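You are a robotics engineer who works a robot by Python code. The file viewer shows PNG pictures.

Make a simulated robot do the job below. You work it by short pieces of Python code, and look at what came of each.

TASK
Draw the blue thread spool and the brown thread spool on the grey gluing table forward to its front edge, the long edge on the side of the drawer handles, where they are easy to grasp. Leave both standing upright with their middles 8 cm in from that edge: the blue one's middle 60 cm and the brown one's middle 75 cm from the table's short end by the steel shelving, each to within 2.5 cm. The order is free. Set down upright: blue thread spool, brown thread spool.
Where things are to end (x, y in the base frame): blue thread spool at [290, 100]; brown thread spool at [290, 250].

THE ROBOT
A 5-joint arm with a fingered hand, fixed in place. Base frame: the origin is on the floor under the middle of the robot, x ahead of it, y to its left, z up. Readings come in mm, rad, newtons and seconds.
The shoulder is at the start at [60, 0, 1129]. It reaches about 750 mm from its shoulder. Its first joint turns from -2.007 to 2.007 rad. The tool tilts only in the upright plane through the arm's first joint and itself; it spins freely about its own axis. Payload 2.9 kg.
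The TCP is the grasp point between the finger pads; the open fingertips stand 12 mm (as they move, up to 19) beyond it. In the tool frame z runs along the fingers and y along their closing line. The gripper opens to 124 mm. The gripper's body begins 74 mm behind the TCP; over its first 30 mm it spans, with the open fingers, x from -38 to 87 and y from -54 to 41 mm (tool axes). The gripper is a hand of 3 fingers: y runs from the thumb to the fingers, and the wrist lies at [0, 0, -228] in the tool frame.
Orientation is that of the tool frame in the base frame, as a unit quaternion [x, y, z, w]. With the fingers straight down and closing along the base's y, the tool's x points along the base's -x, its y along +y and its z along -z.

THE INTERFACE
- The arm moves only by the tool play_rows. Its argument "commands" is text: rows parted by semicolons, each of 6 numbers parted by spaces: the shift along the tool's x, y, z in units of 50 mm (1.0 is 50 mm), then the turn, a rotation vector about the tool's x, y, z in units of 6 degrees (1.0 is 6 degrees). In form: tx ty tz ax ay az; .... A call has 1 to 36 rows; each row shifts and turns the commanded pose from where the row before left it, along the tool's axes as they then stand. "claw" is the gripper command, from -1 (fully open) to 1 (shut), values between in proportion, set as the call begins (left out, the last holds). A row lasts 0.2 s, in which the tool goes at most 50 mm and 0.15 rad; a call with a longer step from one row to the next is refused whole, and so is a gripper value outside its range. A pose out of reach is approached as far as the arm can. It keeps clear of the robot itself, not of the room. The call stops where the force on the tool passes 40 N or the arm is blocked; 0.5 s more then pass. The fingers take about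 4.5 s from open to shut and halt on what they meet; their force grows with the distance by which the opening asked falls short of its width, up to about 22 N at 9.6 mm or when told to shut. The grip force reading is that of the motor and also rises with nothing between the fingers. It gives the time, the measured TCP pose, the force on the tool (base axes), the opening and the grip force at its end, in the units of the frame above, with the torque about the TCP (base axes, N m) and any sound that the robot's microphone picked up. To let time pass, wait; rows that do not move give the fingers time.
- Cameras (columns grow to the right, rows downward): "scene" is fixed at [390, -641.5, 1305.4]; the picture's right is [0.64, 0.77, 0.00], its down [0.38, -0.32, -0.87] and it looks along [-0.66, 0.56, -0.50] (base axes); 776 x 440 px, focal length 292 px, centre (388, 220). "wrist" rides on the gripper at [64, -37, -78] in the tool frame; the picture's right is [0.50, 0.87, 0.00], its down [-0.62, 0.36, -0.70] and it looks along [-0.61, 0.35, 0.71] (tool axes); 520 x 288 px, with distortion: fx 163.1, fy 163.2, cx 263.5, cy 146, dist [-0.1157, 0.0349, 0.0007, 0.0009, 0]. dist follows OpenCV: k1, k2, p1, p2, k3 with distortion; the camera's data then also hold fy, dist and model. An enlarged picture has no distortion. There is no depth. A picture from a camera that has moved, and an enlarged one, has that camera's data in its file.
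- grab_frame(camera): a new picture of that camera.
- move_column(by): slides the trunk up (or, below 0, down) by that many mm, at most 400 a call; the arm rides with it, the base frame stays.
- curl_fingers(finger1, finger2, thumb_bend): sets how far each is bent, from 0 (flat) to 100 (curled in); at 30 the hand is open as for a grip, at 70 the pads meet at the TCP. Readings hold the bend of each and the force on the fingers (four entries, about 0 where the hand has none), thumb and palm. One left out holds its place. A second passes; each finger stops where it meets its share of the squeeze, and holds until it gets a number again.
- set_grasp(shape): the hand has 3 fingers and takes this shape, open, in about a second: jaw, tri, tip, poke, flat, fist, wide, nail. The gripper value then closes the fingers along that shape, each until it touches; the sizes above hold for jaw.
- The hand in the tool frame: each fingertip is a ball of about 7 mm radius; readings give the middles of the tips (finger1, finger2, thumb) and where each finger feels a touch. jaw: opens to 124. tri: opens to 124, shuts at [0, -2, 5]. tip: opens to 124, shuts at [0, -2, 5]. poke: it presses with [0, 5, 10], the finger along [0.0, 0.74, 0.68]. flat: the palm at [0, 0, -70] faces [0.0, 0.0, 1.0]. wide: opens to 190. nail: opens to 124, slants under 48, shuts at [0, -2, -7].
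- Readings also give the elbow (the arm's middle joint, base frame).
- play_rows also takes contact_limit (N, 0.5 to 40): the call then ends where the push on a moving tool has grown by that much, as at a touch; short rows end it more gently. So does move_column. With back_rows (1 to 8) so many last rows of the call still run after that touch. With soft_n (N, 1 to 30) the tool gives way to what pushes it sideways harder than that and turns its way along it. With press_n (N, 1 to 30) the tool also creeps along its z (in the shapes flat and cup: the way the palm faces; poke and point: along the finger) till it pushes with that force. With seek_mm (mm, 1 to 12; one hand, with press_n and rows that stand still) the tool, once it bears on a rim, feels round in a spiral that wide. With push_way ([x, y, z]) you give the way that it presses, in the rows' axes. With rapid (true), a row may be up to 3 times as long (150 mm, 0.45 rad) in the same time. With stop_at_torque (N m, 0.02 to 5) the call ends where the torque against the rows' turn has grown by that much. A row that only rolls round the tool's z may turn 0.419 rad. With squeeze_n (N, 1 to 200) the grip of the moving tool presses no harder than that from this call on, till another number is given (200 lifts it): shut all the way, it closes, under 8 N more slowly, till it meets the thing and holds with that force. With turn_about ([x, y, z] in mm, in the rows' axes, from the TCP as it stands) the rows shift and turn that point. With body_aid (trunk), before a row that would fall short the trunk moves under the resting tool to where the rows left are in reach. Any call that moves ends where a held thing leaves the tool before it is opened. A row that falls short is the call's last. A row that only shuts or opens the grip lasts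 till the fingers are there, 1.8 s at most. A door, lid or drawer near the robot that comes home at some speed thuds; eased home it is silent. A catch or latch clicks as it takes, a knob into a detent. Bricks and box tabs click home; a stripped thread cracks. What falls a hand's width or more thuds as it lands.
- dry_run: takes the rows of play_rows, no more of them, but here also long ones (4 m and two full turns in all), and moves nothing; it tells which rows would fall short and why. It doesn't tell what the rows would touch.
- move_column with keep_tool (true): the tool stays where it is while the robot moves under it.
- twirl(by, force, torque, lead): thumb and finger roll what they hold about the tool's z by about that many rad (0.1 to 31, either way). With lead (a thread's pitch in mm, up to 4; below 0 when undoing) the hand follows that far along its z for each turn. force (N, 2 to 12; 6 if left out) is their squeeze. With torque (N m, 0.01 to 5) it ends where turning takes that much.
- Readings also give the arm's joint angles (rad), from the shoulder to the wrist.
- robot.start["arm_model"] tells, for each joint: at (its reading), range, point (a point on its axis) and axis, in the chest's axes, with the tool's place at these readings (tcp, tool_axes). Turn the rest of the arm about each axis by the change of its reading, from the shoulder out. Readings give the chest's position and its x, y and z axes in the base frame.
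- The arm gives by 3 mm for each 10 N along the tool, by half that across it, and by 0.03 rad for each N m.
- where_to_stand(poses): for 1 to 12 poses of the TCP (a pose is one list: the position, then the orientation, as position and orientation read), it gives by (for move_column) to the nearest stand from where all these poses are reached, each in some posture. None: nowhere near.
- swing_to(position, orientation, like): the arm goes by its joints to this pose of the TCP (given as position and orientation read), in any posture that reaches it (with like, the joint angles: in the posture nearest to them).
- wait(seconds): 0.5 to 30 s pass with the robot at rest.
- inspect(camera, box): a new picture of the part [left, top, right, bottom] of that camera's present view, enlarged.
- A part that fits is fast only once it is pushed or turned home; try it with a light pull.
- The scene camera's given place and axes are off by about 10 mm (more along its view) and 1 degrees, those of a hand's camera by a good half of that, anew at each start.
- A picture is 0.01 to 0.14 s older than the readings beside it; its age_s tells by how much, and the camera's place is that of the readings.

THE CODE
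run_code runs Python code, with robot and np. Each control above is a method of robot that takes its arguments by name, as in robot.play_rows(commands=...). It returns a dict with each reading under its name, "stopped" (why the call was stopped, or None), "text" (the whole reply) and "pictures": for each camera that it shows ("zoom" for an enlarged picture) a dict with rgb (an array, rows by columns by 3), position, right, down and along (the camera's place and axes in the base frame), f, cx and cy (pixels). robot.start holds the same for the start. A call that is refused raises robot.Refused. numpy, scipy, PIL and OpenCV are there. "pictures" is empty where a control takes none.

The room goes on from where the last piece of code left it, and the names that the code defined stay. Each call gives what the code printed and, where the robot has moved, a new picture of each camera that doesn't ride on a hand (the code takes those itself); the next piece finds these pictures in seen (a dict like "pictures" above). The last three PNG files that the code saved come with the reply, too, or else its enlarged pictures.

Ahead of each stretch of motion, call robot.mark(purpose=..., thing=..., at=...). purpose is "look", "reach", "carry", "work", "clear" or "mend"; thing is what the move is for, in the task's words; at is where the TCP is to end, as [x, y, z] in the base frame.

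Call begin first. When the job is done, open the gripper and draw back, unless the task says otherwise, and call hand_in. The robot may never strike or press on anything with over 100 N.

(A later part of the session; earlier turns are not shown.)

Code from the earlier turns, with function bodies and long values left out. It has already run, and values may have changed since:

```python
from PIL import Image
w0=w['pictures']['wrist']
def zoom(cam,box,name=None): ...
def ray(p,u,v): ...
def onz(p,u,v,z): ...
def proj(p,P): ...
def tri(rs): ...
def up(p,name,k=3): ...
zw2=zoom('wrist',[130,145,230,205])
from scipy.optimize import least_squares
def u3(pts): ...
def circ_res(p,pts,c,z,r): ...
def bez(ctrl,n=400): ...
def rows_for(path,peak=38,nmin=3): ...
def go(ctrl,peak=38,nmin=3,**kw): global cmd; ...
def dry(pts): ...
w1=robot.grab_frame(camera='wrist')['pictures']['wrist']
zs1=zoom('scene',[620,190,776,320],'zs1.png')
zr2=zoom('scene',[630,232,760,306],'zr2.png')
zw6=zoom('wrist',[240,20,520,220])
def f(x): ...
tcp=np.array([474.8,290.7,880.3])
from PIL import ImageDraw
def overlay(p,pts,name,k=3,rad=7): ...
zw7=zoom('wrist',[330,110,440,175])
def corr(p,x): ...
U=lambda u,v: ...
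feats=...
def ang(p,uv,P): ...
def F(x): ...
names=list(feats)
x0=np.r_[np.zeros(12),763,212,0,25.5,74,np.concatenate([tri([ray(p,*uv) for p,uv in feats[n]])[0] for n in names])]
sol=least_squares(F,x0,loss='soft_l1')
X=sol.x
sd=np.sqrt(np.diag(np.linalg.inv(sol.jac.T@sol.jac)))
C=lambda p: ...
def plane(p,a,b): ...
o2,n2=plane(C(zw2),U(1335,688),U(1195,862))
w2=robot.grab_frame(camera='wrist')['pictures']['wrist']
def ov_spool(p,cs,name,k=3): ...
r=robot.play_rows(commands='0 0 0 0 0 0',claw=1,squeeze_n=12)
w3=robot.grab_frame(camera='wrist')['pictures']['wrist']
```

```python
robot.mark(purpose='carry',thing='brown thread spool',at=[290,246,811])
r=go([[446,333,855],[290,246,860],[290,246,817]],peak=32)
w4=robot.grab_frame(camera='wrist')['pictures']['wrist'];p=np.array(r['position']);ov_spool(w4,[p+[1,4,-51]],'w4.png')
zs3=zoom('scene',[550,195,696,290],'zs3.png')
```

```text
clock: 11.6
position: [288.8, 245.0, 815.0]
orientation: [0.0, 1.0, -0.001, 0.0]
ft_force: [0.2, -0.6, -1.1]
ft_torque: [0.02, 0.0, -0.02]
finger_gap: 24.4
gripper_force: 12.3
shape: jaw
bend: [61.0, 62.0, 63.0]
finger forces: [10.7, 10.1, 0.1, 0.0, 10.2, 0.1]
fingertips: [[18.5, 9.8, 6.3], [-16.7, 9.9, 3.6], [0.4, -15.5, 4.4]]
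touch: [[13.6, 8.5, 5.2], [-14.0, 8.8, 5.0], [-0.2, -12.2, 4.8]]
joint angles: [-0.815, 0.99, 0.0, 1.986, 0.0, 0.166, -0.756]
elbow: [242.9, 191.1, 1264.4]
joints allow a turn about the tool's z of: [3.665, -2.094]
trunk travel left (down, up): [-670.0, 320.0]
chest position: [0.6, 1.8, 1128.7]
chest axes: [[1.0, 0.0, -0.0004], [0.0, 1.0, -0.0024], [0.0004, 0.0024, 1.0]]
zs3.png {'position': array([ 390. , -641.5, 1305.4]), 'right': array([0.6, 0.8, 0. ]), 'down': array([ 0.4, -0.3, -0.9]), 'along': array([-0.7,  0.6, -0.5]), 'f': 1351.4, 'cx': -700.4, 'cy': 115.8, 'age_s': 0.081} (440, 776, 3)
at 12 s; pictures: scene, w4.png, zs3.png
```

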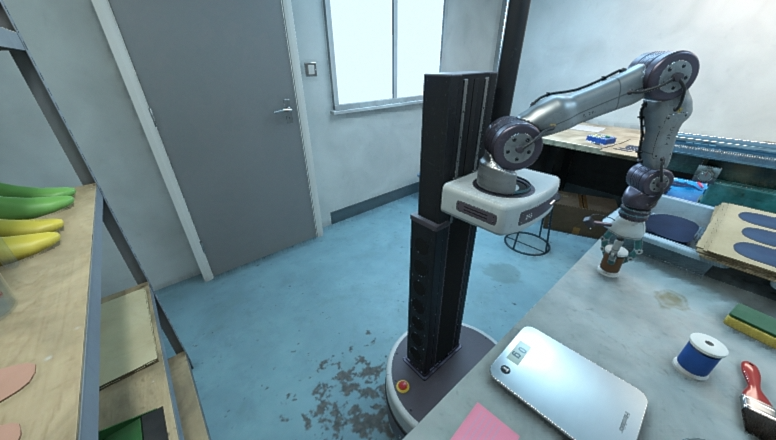

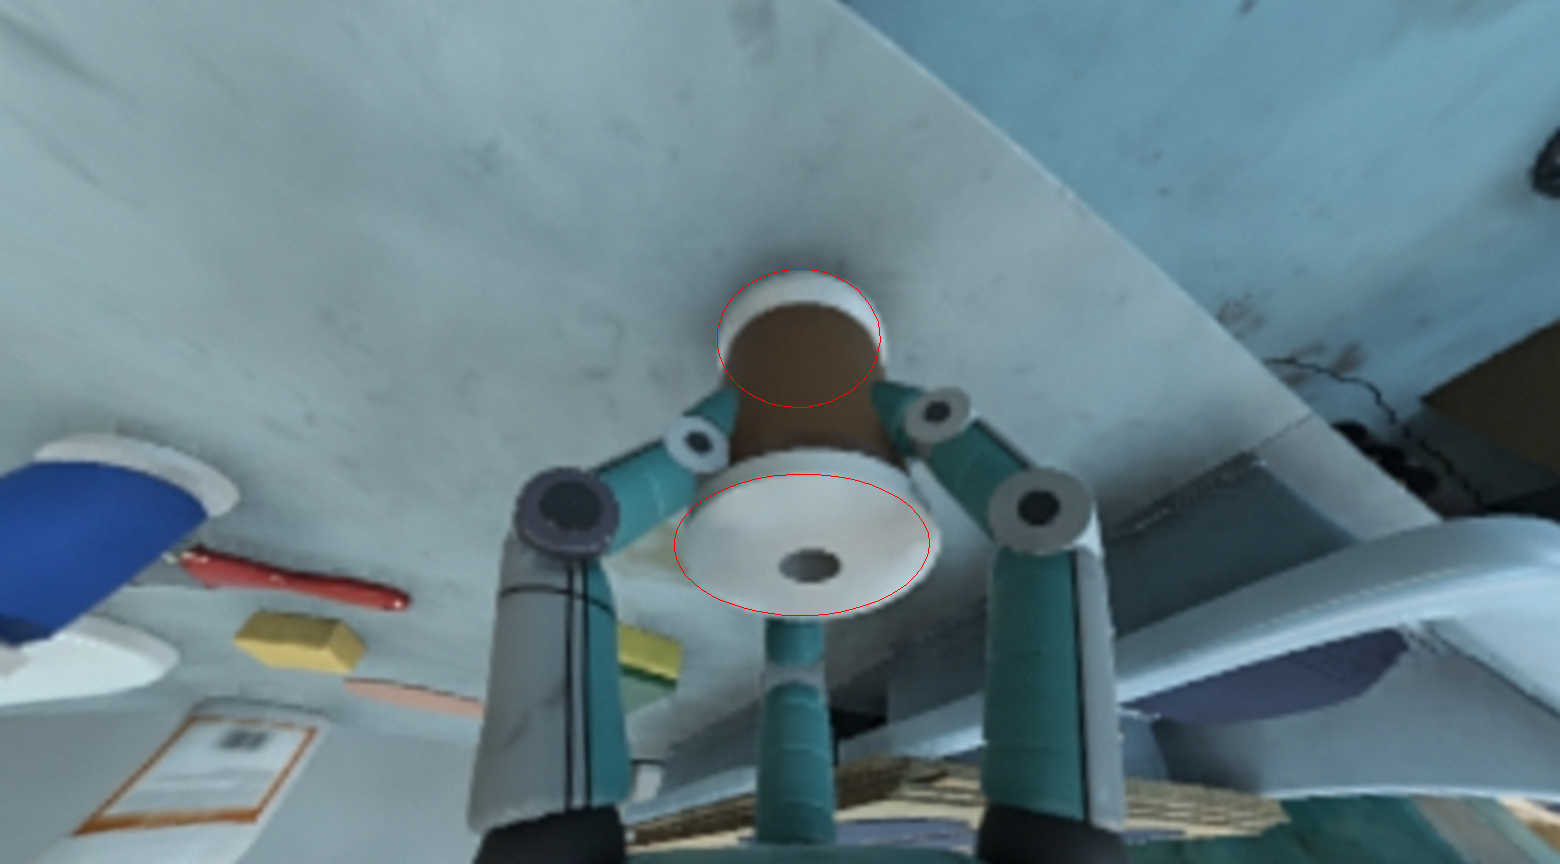

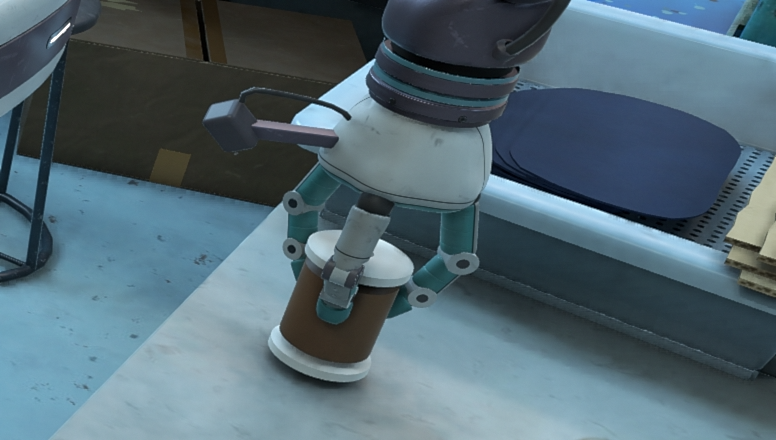

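```python
r=go([[290.5,246,811]],peak=3,contact_limit=3)
if r['position'][2]<812:
    robot.mark(purpose='clear',thing='brown thread spool',at=[290,246,875])
    r=robot.play_rows(commands='0 0 0 0 0 0',claw=-0.35);print(r['text'])
w5=robot.grab_frame(camera='wrist')['pictures']['wrist'];ov_spool(w5,[[290,250,760],[490.6,35.8,760]],'w5.png')
```

```text
clock: 13.2
position: [292.3, 245.2, 809.6]
orientation: [0.0, 1.0, -0.001, 0.0]
ft_force: [-0.5, 0.0, 2.0]
ft_torque: [-0.04, 0.02, -0.01]
finger_gap: 24.3
gripper_force: 12.3
shape: jaw
bend: [61.0, 62.0, 63.0]
finger forces: [10.9, 9.8, 0.0, 0.1, 10.5, 0.0]
fingertips: [[18.5, 9.8, 6.3], [-16.8, 9.5, 4.6], [0.4, -15.5, 4.4]]
touch: [[13.9, 8.7, 4.5], [-13.0, 8.8, 4.8], [0.4, -12.4, 4.9]]
joint angles: [-0.812, 1.009, 0.0, 1.97, 0.0, 0.162, -0.757]
elbow: [241.5, 192.4, 1259.5]
joints allow a turn about the tool's z of: [3.665, -2.094]
trunk travel left (down, up): [-670.0, 320.0]
chest position: [0.4, 1.7, 1128.8]
chest axes: [[1.0, 0.0, -0.0002], [0.0, 1.0, -0.0023], [0.0002, 0.0023, 1.0]]
stopped in row 4: the force on the tool changed by as much as was asked; the commanded pose now lies on the row's line, as far along as the tool got
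clock: 14.6
position: [292.0, 245.3, 809.2]
orientation: [0.0, 1.0, -0.001, 0.0]
ft_force: [-0.6, 0.2, -0.1]
mean force: [-0.18, -0.12, 0.43]
ft_torque: [0.01, -0.02, 0.01]
finger_gap: 82.2
gripper_force: 0.1
shape: jaw
bend: [43.0, 43.0, 44.0]
finger forces: [0.1, 0.0, 0.0, 0.1, 0.1, 0.0]
fingertips: [[41.2, 24.4, 4.8], [-42.4, 23.7, 4.9], [0.3, -48.2, 5.6]]
joint angles: [-0.813, 1.011, 0.0, 1.972, 0.0, 0.159, -0.757]
elbow: [241.5, 192.4, 1259.5]
joints allow a turn about the tool's z of: [3.665, -2.094]
trunk travel left (down, up): [-670.0, 320.0]
chest position: [0.5, 1.8, 1128.7]
chest axes: [[1.0, 0.0, -0.0003], [0.0, 1.0, -0.0024], [0.0003, 0.0024, 1.0]]
at 15 s; pictures: scene, w5.png
```

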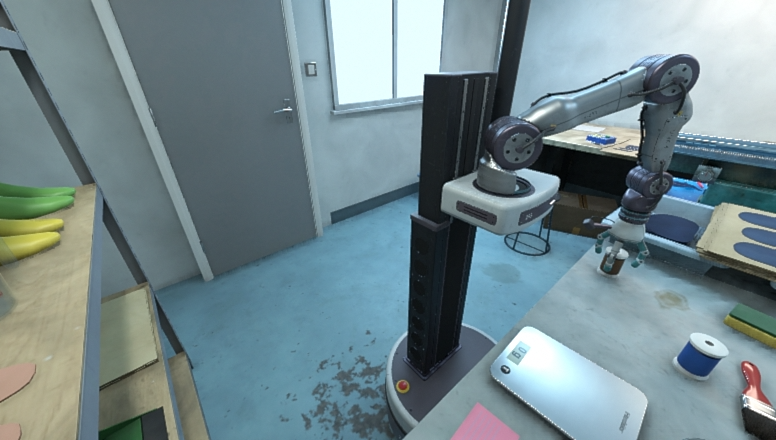

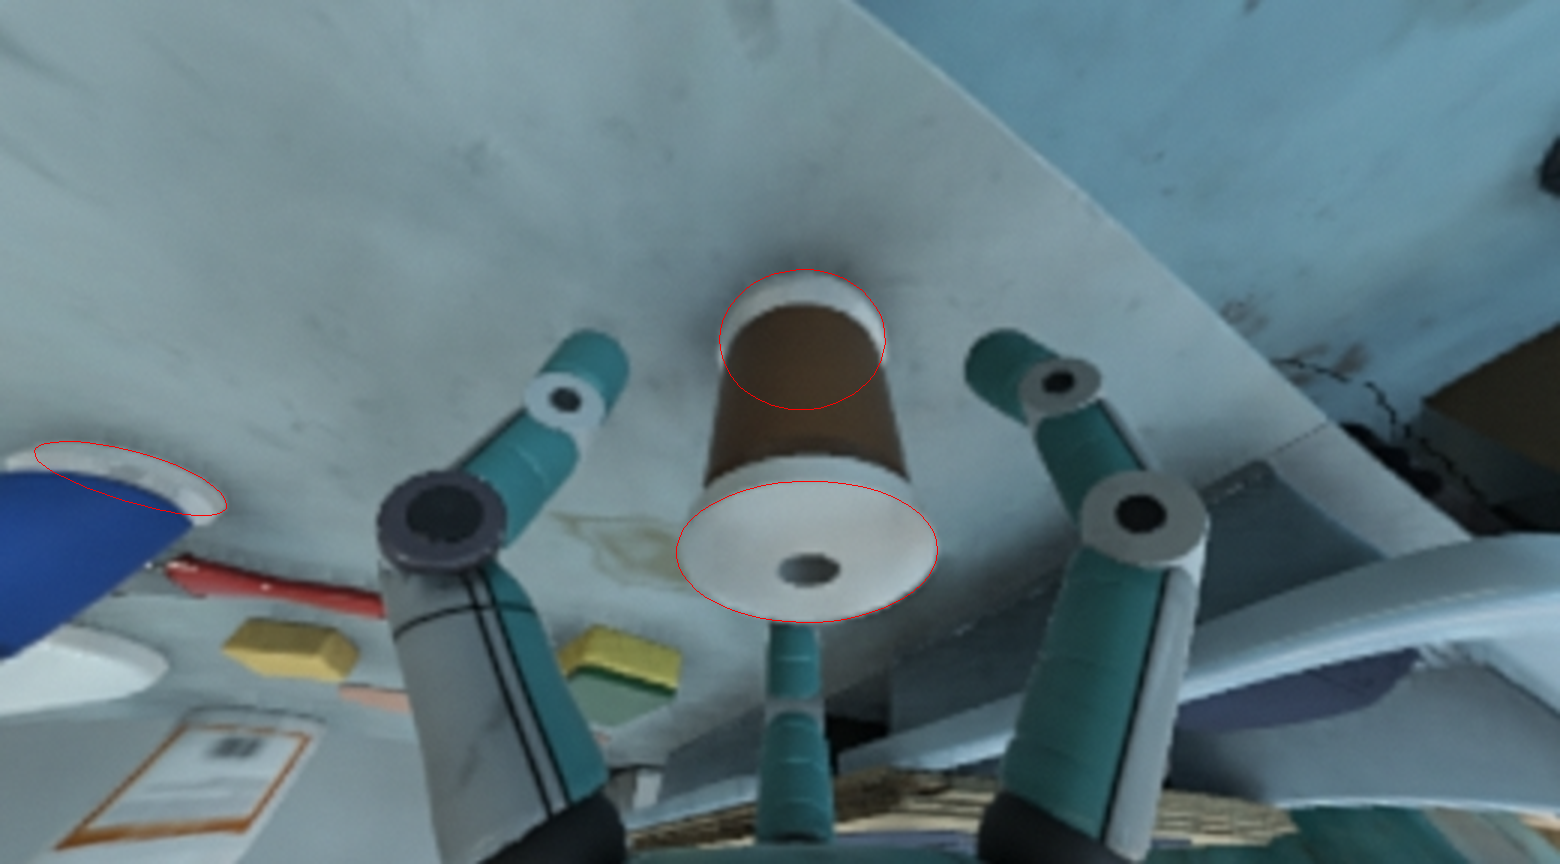

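```python
cmd=np.array([291.,245.6,811.])
a=cmd.copy();b=np.array([291,246,845.])
path=np.vstack([bez([a,b],40)[:-1],bez([b,[291,246,895],[310,228,900],[480,42,915],[490,32,876]])])
rows,P=rows_for(path,peak=34);print(P)
tp=np.array([[-42,24],[42,24],[0,-48]])
print([round(min(np.linalg.norm(p[:2]+t-[290,250]) for t in tp)-32,1) for p in path[::5] if p[2]-14<840])
robot.mark(purpose='reach',thing='blue thread spool',at=[490,32,811])
r=robot.play_rows(commands=rows);cmd=P[-1];print(r['text'])
w6=robot.grab_frame(camera='wrist')['pictures']['wrist'];ov_spool(w6,[[490.6,35.8,760]],'w6.png')
zs4=zoom('scene',[560,220,776,400]);ov_spool(zs4,[[290,250,760],[490.6,35.8,760]],'zs4.png',2)
```

```text
[[291.  245.6 811. ]
 [291.  245.6 815. ]
 [291.  245.8 826.4]
 [291.  246.  844.1]
 [293.8 243.2 866.4]
 [307.9 228.4 883.4]
 [327.7 207.2 891.8]
 [349.5 183.8 896.4]
 [372.2 159.4 899. ]
 [394.9 134.9 900.1]
 [416.8 111.1 899.8]
 [437.3  88.9 898.3]
 [455.6  69.1 895.6]
 [470.9  52.5 891.4]
 [482.2  40.2 885.9]
 [488.6  33.5 879.4]
 [490.   32.  876. ]]
[np.float64(13.4), np.float64(13.5), np.float64(13.5), np.float64(13.5), np.float64(13.5), np.float64(13.6), np.float64(13.6), np.float64(13.6), np.float64(13.6), np.float64(13.6), np.float64(13.5), np.float64(13.3)]
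clock: 18.2
position: [490.6, 30.9, 873.7]
orientation: [0.0, 1.0, -0.001, -0.001]
ft_force: [-0.5, -0.4, 0.4]
ft_torque: [0.02, 0.01, 0.0]
finger_gap: 82.2
gripper_force: 0.0
shape: jaw
bend: [43.0, 43.0, 44.0]
finger forces: [0.0, 0.0, 0.0, 0.0, 0.0, 0.1]
fingertips: [[41.2, 24.4, 4.8], [-42.4, 23.7, 4.9], [0.3, -48.2, 5.6]]
joint angles: [-0.072, 0.998, 0.0, 1.478, 0.0, 0.665, -1.497]
elbow: [323.2, 20.1, 1260.7]
joints allow a turn about the tool's z of: [4.363, -1.396]
trunk travel left (down, up): [-670.0, 320.0]
chest position: [1.7, 1.3, 1128.9]
chest axes: [[1.0, 0.0, -0.0011], [0.0, 1.0, -0.0013], [0.0011, 0.0013, 1.0]]
None {'position': array([ 390. , -641.5, 1305.4]), 'right': array([0.6, 0.8, 0. ]), 'down': array([ 0.4, -0.3, -0.9]), 'along': array([-0.7,  0.6, -0.5]), 'f': 713.3, 'cx': -172.4, 'cy': -0.0, 'age_s': 0.045} (440, 776, 3)
at 18 s; pictures: scene, w6.png, zs4.png
```

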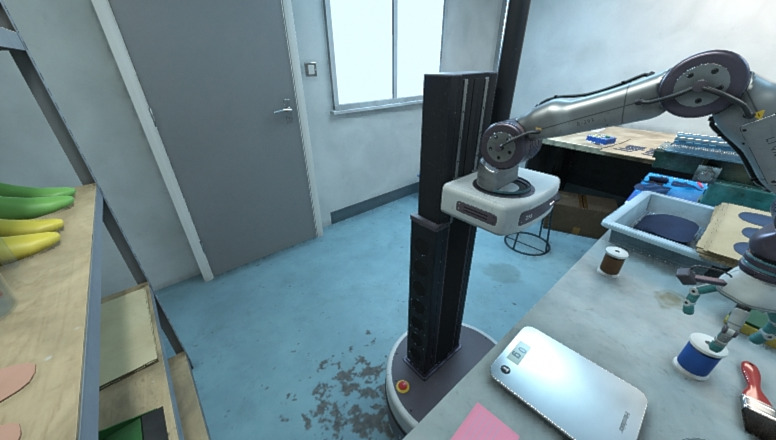

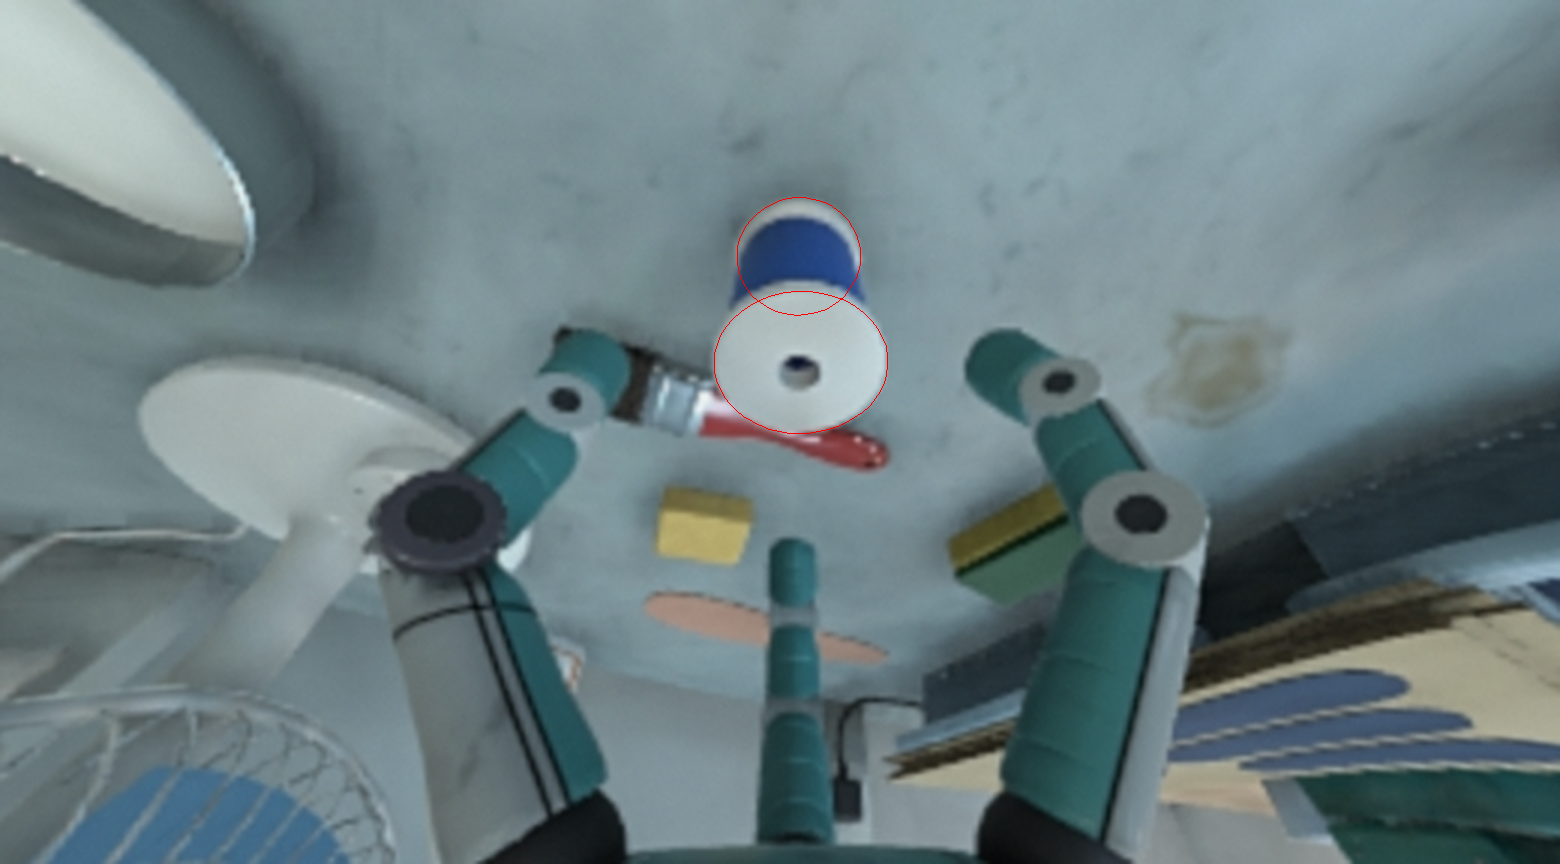

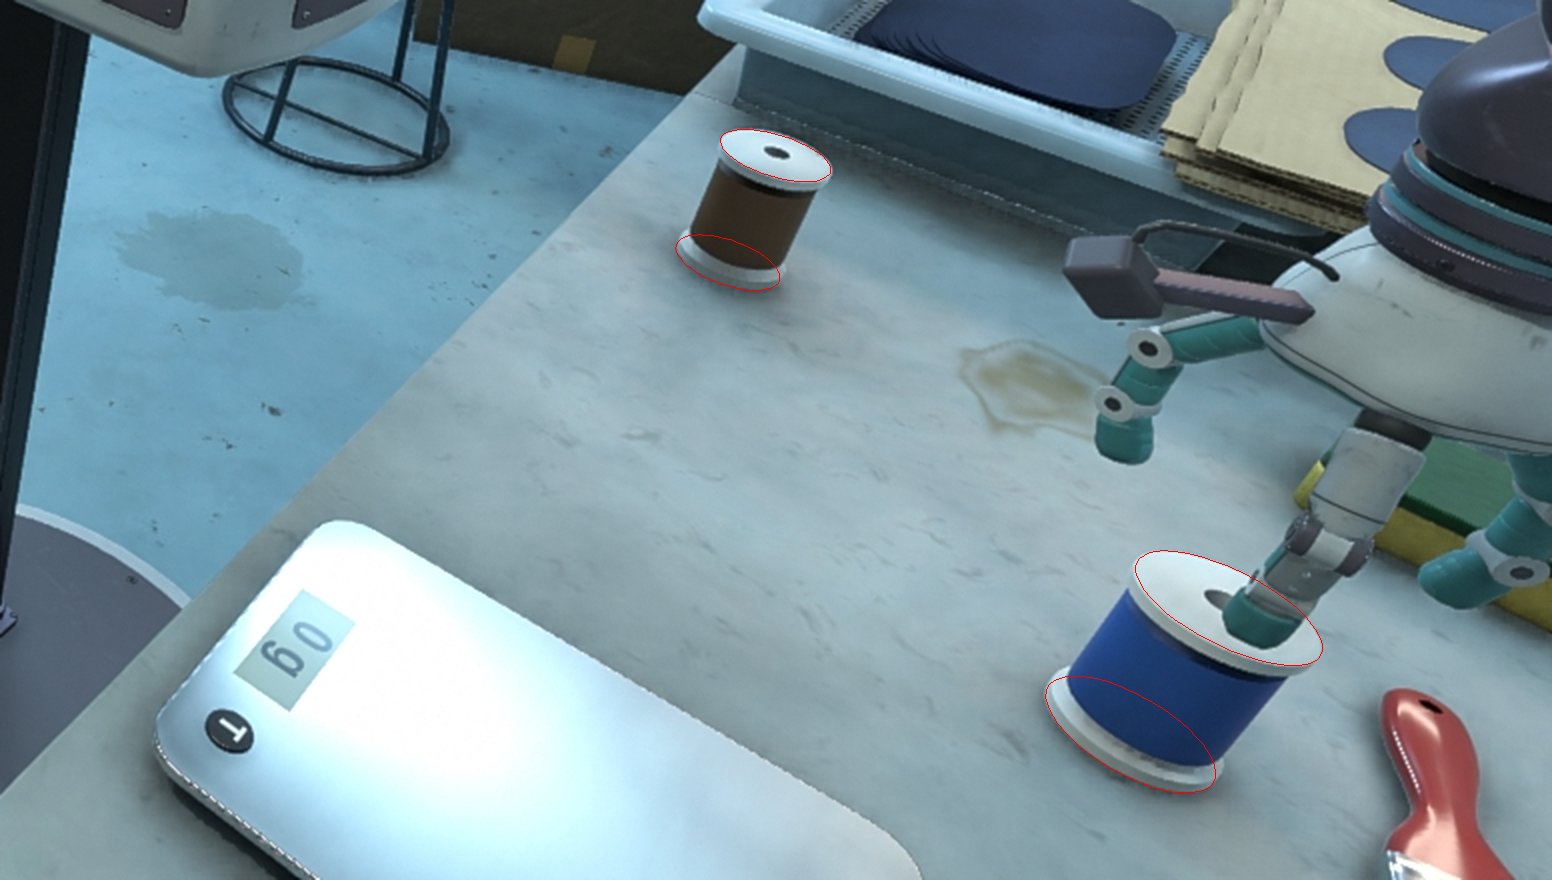

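```python
for n,q,z in [('base near',(230,358),765),('base near2',(380,385),765),('base left',(140,410),770),('stem',(330,520),800),('brush',(660,370),775),('scale corner',(250,230),785)]:
    print(n,onz(C(w6),*U(*q),z))
for q in [(200,690),(330,750),(390,850),(50,705)]:
    o,d=ray(C(w6),*U(*q));print(q,[o+d*(x-o[0])/d[0] for x in (550,600,650,700)])
print('fan seen from start view?',proj(C(w0),[[560,30,930],[600,30,930],[650,30,930],[700,30,930]]))
print('from w1',proj(C(w1),[[560,30,930],[600,30,930],[650,30,930],[700,30,930]]))
print('from w5',proj(C(w5),[[560,30,930],[600,30,930],[650,30,930],[700,30,930]]))
up(zoom('wrist',[0,110,200,288]),'fan.png')
```

```text
base near [ 666.8 -188.7  765. ]
base near2 [ 647.4 -120.1  765. ]
base left [ 726.4 -231.9  770. ]
stem [ 733.2 -130.9  800. ]
brush [558.8   4.7 775. ]
scale corner [ 565.3 -148.4  785. ]
(200, 690) [array([550. , -56.9, 923.8]), array([600. , -75.5, 913.9]), array([650., -94., 904.]), array([ 700. , -112.5,  894.1])]
(330, 750) [array([550. , -33.7, 930.9]), array([600. , -43.4, 923.7]), array([650. , -53.1, 916.5]), array([700. , -62.8, 909.3])]
(390, 850) [array([550. , -16.7, 944.3]), array([600. , -19.8, 942.2]), array([650. , -23. , 940.1]), array([700. , -26.2, 938. ])]
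(50, 705) [array([550. , -69.9, 926.2]), array([600. , -93.4, 917.1]), array([ 650. , -116.9,  908.1]), array([ 700. , -140.4,  899.1])]
fan seen from start view? [[-76.5 237.8]
 [-45.4 241.4]
 [-17.9 245.5]
 [  2.  249. ]]
from w1 [[-113498.9    -501.3]
 [ -12336.3    1164.3]
 [  -2432.6     614. ]
 [   -848.4     427. ]]
from w5 [[-1501.2  1119.9]
 [ -771.3   758.8]
 [ -394.7   564.9]
 [ -222.1   473.8]]
None {'position': array([426.4,  -5.1, 952.3]), 'right': array([-0.5,  0.9, -0. ]), 'down': array([0.6, 0.4, 0.7]), 'along': array([ 0.6,  0.3, -0.7]), 'f': 241.2, 'cx': 512.2, 'cy': 58.8, 'age_s': 0.014} (289, 520, 3)
at 18 s; pictures: fan.png
```

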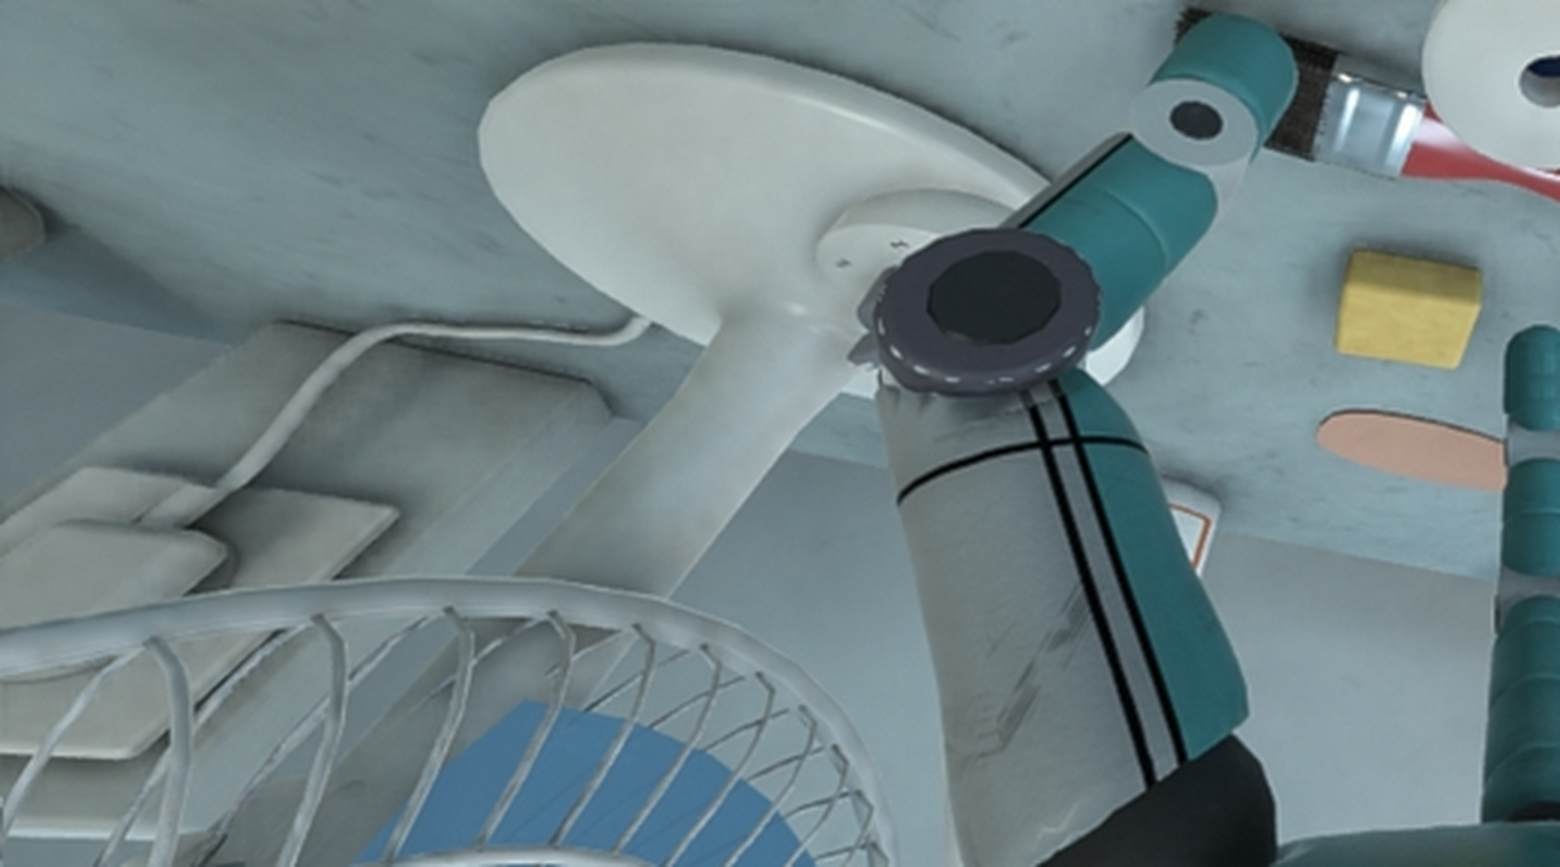

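```python
r=go([[490,32,812.5]],peak=24)
w7=robot.grab_frame(camera='wrist')['pictures']['wrist'];ov_spool(w7,[[490.6,35.8,760]],'w7.png')
```

```text
clock: 19.4
position: [489.8, 31.7, 810.7]
orientation: [0.0, 1.0, -0.001, 0.0]
ft_force: [0.5, -0.2, 0.9]
ft_torque: [0.0, -0.06, -0.01]
finger_gap: 82.2
gripper_force: 0.0
shape: jaw
bend: [43.0, 43.0, 44.0]
finger forces: [0.1, 0.0, 0.0, 0.0, 0.1, 0.0]
fingertips: [[41.2, 24.4, 4.8], [-42.4, 23.7, 4.9], [0.3, -48.2, 5.6]]
joint angles: [-0.07, 1.166, 0.0, 1.421, 0.0, 0.555, -1.499]
elbow: [342.5, 22.7, 1217.5]
joints allow a turn about the tool's z of: [4.363, -1.396]
trunk travel left (down, up): [-670.0, 320.0]
chest position: [1.8, 1.3, 1129.0]
chest axes: [[1.0, 0.0, -0.0012], [0.0, 1.0, -0.0012], [0.0012, 0.0012, 1.0]]
at 19 s; pictures: scene, w7.png
```

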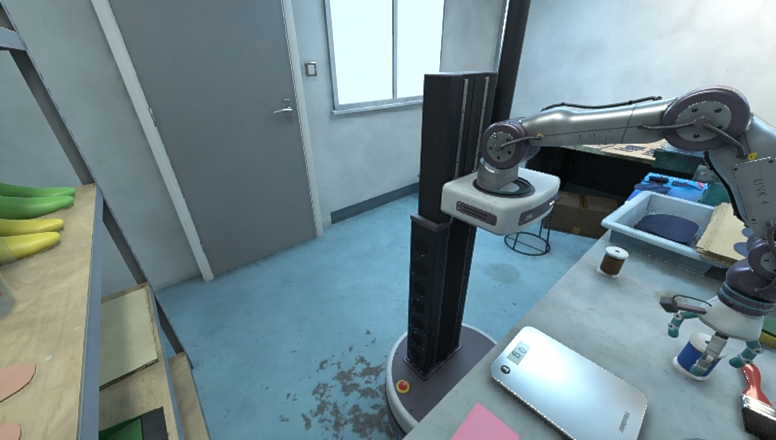

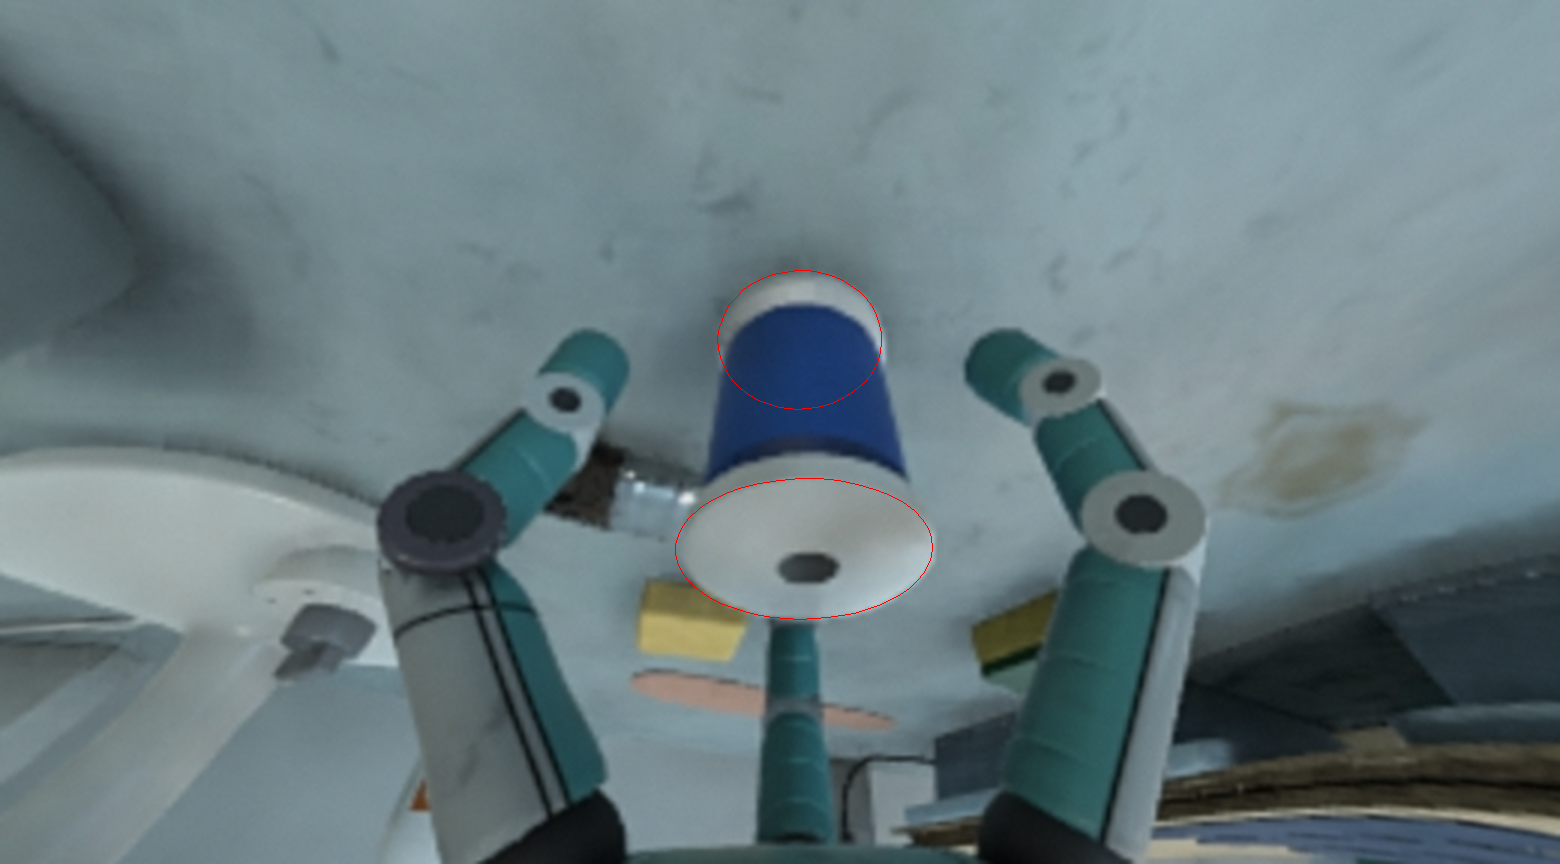

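```python
r=robot.play_rows(commands='0 0 0 0 0 0',claw=1,squeeze_n=12);print(r['text'])
ff=r['finger forces']
if 18<r['finger_gap']<50 and min(ff[0],ff[1],ff[4])>3:
    robot.mark(purpose='carry',thing='blue thread spool',at=[290,96,811])
    r=go([[489,32,855],[290,96,860],[290,96,817]],peak=34)
w8=robot.grab_frame(camera='wrist')['pictures']['wrist'];ov_spool(w8,[[290,100,764],[290,250,760]],'w8.png')
```

```text
clock: 22.2
position: [489.8, 31.7, 810.7]
orientation: [0.0, 1.0, -0.001, 0.0]
ft_force: [0.2, 0.4, 0.6]
mean force: [-0.05, 0.1, 0.11]
ft_torque: [0.01, -0.03, 0.0]
finger_gap: 24.2
gripper_force: 12.4
shape: jaw
bend: [61.0, 62.0, 63.0]
finger forces: [11.0, 11.0, 0.0, 0.1, 9.5, 0.0]
fingertips: [[17.3, 10.4, 5.0], [-17.0, 9.6, 4.7], [-0.6, -16.9, 4.9]]
touch: [[13.4, 8.1, 5.1], [-13.4, 7.9, 5.3], [0.1, -13.2, 4.8]]
joint angles: [-0.07, 1.164, 0.0, 1.422, 0.0, 0.553, -1.499]
elbow: [342.5, 22.7, 1217.5]
joints allow a turn about the tool's z of: [4.363, -1.396]
trunk travel left (down, up): [-670.0, 320.0]
chest position: [1.8, 1.3, 1128.9]
chest axes: [[1.0, 0.0, -0.0013], [0.0, 1.0, -0.0013], [0.0013, 0.0013, 1.0]]
clock: 24.9
position: [289.3, 96.7, 817.0]
orientation: [0.0, 1.0, -0.001, 0.0]
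ft_force: [-0.1, -0.4, -1.1]
ft_torque: [0.02, -0.01, 0.0]
finger_gap: 24.2
gripper_force: 12.3
shape: jaw
bend: [61.0, 62.0, 63.0]
finger forces: [11.0, 10.9, 0.1, 0.1, 9.7, 0.1]
fingertips: [[17.3, 10.4, 5.0], [-17.0, 9.6, 4.7], [-0.6, -16.9, 4.9]]
touch: [[13.1, 8.1, 4.9], [-13.3, 7.4, 4.4], [0.4, -13.4, 5.0]]
joint angles: [-0.389, 0.949, 0.0, 2.382, 0.0, -0.19, -1.182]
elbow: [298.7, 97.0, 1272.5]
joints allow a turn about the tool's z of: [4.189, -1.745]
trunk travel left (down, up): [-670.0, 320.0]
chest position: [0.4, 2.1, 1129.1]
chest axes: [[1.0, 0.0, -0.0006], [0.0, 1.0, -0.0017], [0.0006, 0.0017, 1.0]]
at 25 s; pictures: scene, w8.png
```

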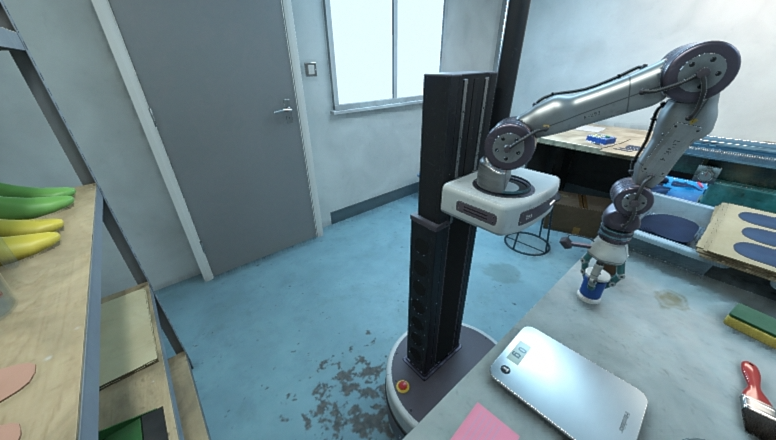

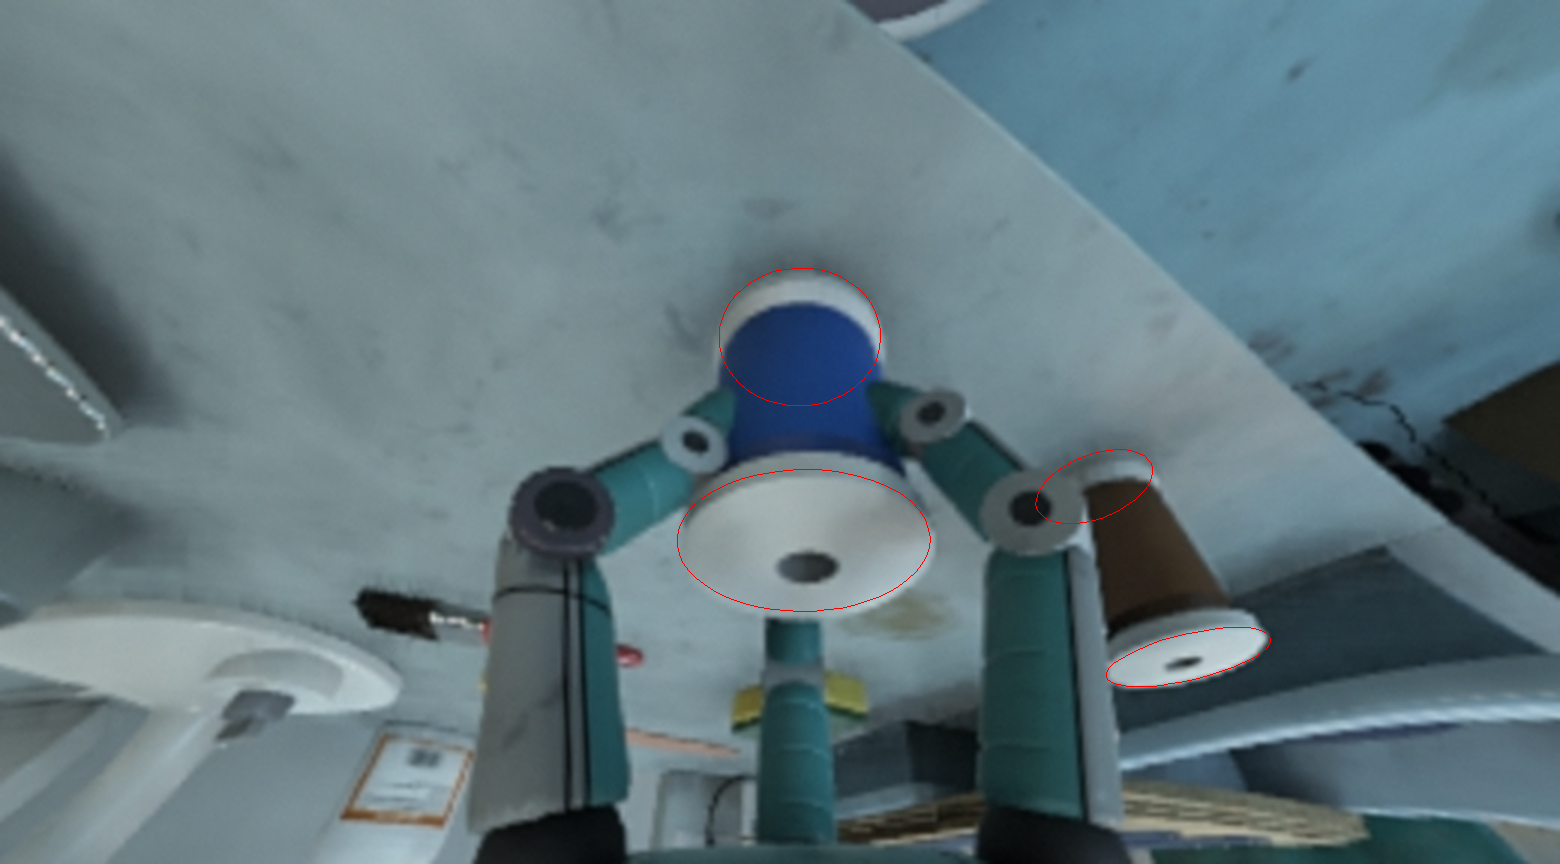

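```python
r=go([[290,96,809.3]],peak=3,contact_limit=3)
if r['position'][2]<811.5:
    robot.mark(purpose='clear',thing='blue thread spool',at=[320,96,945])
    r=robot.play_rows(commands='0 0 0 0 0 0',claw=-0.35);print(r['text'])
w9=robot.grab_frame(camera='wrist')['pictures']['wrist'];ov_spool(w9,[[290,100,760],[290,250,760]],'w9.png')
dry([[290,96,860],[290,96,945]])
```

```text
clock: 26.3
position: [290.5, 96.6, 811.2]
orientation: [0.0, 1.0, -0.001, 0.0]
ft_force: [0.3, -0.4, -1.4]
ft_torque: [0.03, 0.02, 0.01]
finger_gap: 24.1
gripper_force: 11.7
shape: jaw
bend: [61.0, 62.0, 63.0]
finger forces: [11.7, 11.0, 0.0, 0.0, 10.0, 0.1]
fingertips: [[17.3, 10.4, 5.0], [-17.0, 9.6, 4.7], [-0.6, -16.9, 4.9]]
touch: [[14.3, 8.2, 5.0], [-12.6, 8.3, 4.6], [-0.4, -12.9, 4.6]]
joint angles: [-0.391, 0.97, 0.0, 2.375, 0.0, -0.206, -1.18]
elbow: [301.6, 100.7, 1268.2]
joints allow a turn about the tool's z of: [4.189, -1.745]
trunk travel left (down, up): [-670.0, 320.0]
chest position: [0.4, 2.1, 1129.0]
chest axes: [[1.0, 0.0, -0.0006], [0.0, 1.0, -0.0017], [0.0006, 0.0017, 1.0]]
stopped in row 4: the force on the tool changed by as much as was asked; the commanded pose now lies on the row's line, as far along as the tool got
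clock: 27.7
position: [291.0, 96.1, 810.8]
orientation: [0.0, 1.0, -0.001, 0.0]
ft_force: [0.3, -0.1, -1.0]
mean force: [-0.2, 0.27, 0.2]
ft_torque: [0.01, 0.0, 0.02]
finger_gap: 82.2
gripper_force: 0.0
shape: jaw
bend: [43.0, 43.0, 44.0]
finger forces: [0.1, 0.1, 0.0, 0.0, 0.1, 0.0]
fingertips: [[41.8, 23.9, 5.8], [-42.0, 23.2, 4.3], [0.4, -47.8, 5.1]]
joint angles: [-0.387, 0.972, 0.0, 2.374, 0.0, -0.206, -1.183]
elbow: [302.6, 97.4, 1265.9]
joints allow a turn about the tool's z of: [4.189, -1.745]
trunk travel left (down, up): [-670.0, 320.0]
chest position: [0.3, 2.1, 1129.1]
chest axes: [[1.0, 0.0, -0.0006], [0.0, 1.0, -0.0017], [0.0006, 0.0017, 1.0]]
every row is in reach
fingertips at the last pose, as now bent (base frame): [[247.0, 119.0, 939.0], [331.0, 118.0, 939.0], [289.0, 47.0, 939.0]]
at 28 s; pictures: scene, w9.png
```

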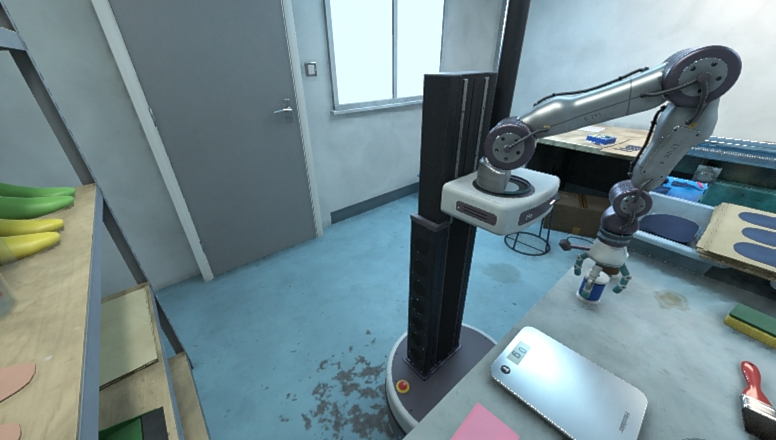

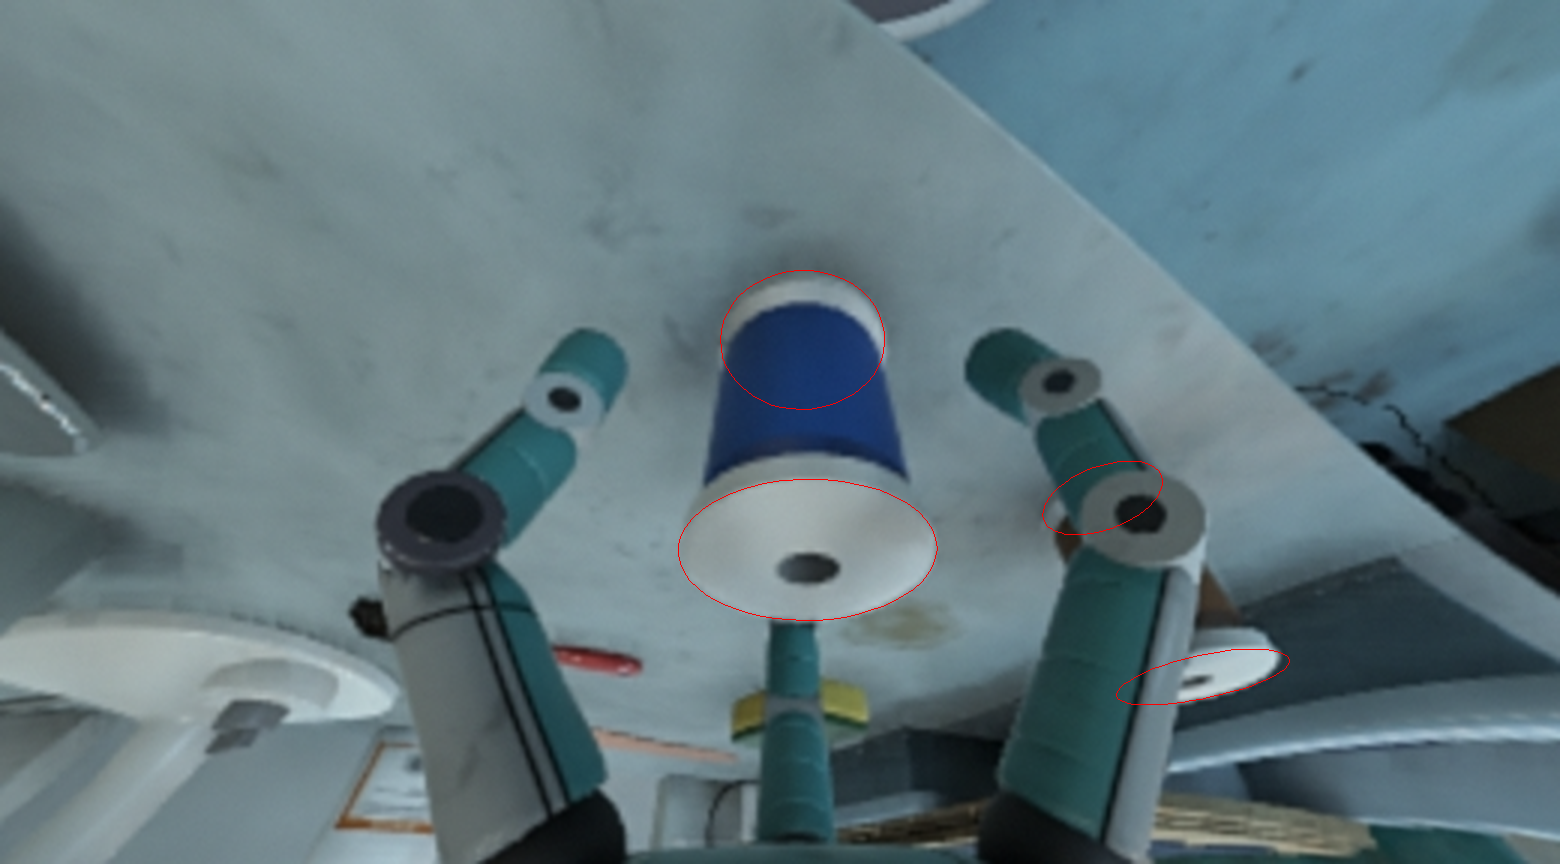

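```python
robot.mark(purpose='clear',thing='blue thread spool',at=[291,96,965])
r=go([[291,96.5,965]],peak=32,claw=-1)
w10=robot.grab_frame(camera='wrist')['pictures']['wrist'];ov_spool(w10,[[290,100,760],[290,250,760]],'w10.png')
zs5=zoom('scene',[520,225,690,320]);ov_spool(zs5,[[290,250,760],[290,100,760]],'zs5.png',2)
print('front edge',[onz(C(w9),*U(*q),760) for q in [(838,2),(1100,215),(1350,445)]])
```

```text
clock: 29.8
position: [289.6, 94.6, 965.2]
orientation: [0.0, 1.0, -0.001, 0.0]
ft_force: [0.2, 0.6, 0.1]
ft_torque: [0.0, 0.01, 0.01]
finger_gap: 123.9
gripper_force: 0.2
shape: jaw
bend: [30.0, 30.0, 30.0]
finger forces: [0.1, 0.1, 0.0, 0.0, 0.1, 0.0]
fingertips: [[59.3, 34.3, 5.3], [-58.4, 34.0, 5.0], [-0.4, -67.9, 4.6]]
joint angles: [-0.386, 0.367, 0.0, 2.407, 0.0, 0.368, -1.185]
elbow: [185.0, 53.1, 1392.5]
joints allow a turn about the tool's z of: [4.189, -1.745]
trunk travel left (down, up): [-670.0, 320.0]
chest position: [-0.1, 1.9, 1129.0]
chest axes: [[1.0, 0.0, -0.0001], [0.0, 1.0, -0.0015], [0.0001, 0.0015, 1.0]]
None {'position': array([ 390. , -641.5, 1305.4]), 'right': array([0.6, 0.8, 0. ]), 'down': array([ 0.4, -0.3, -0.9]), 'along': array([-0.7,  0.6, -0.5]), 'f': 1331.9, 'cx': -602.5, 'cy': -19.6, 'age_s': 0.047} (440, 776, 3)
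front edge [array([214.8,  63.1, 760. ]), array([214.9, 144.9, 760. ]), array([215.6, 309.7, 760. ])]
at 30 s; pictures: scene, w10.png, zs5.png
```

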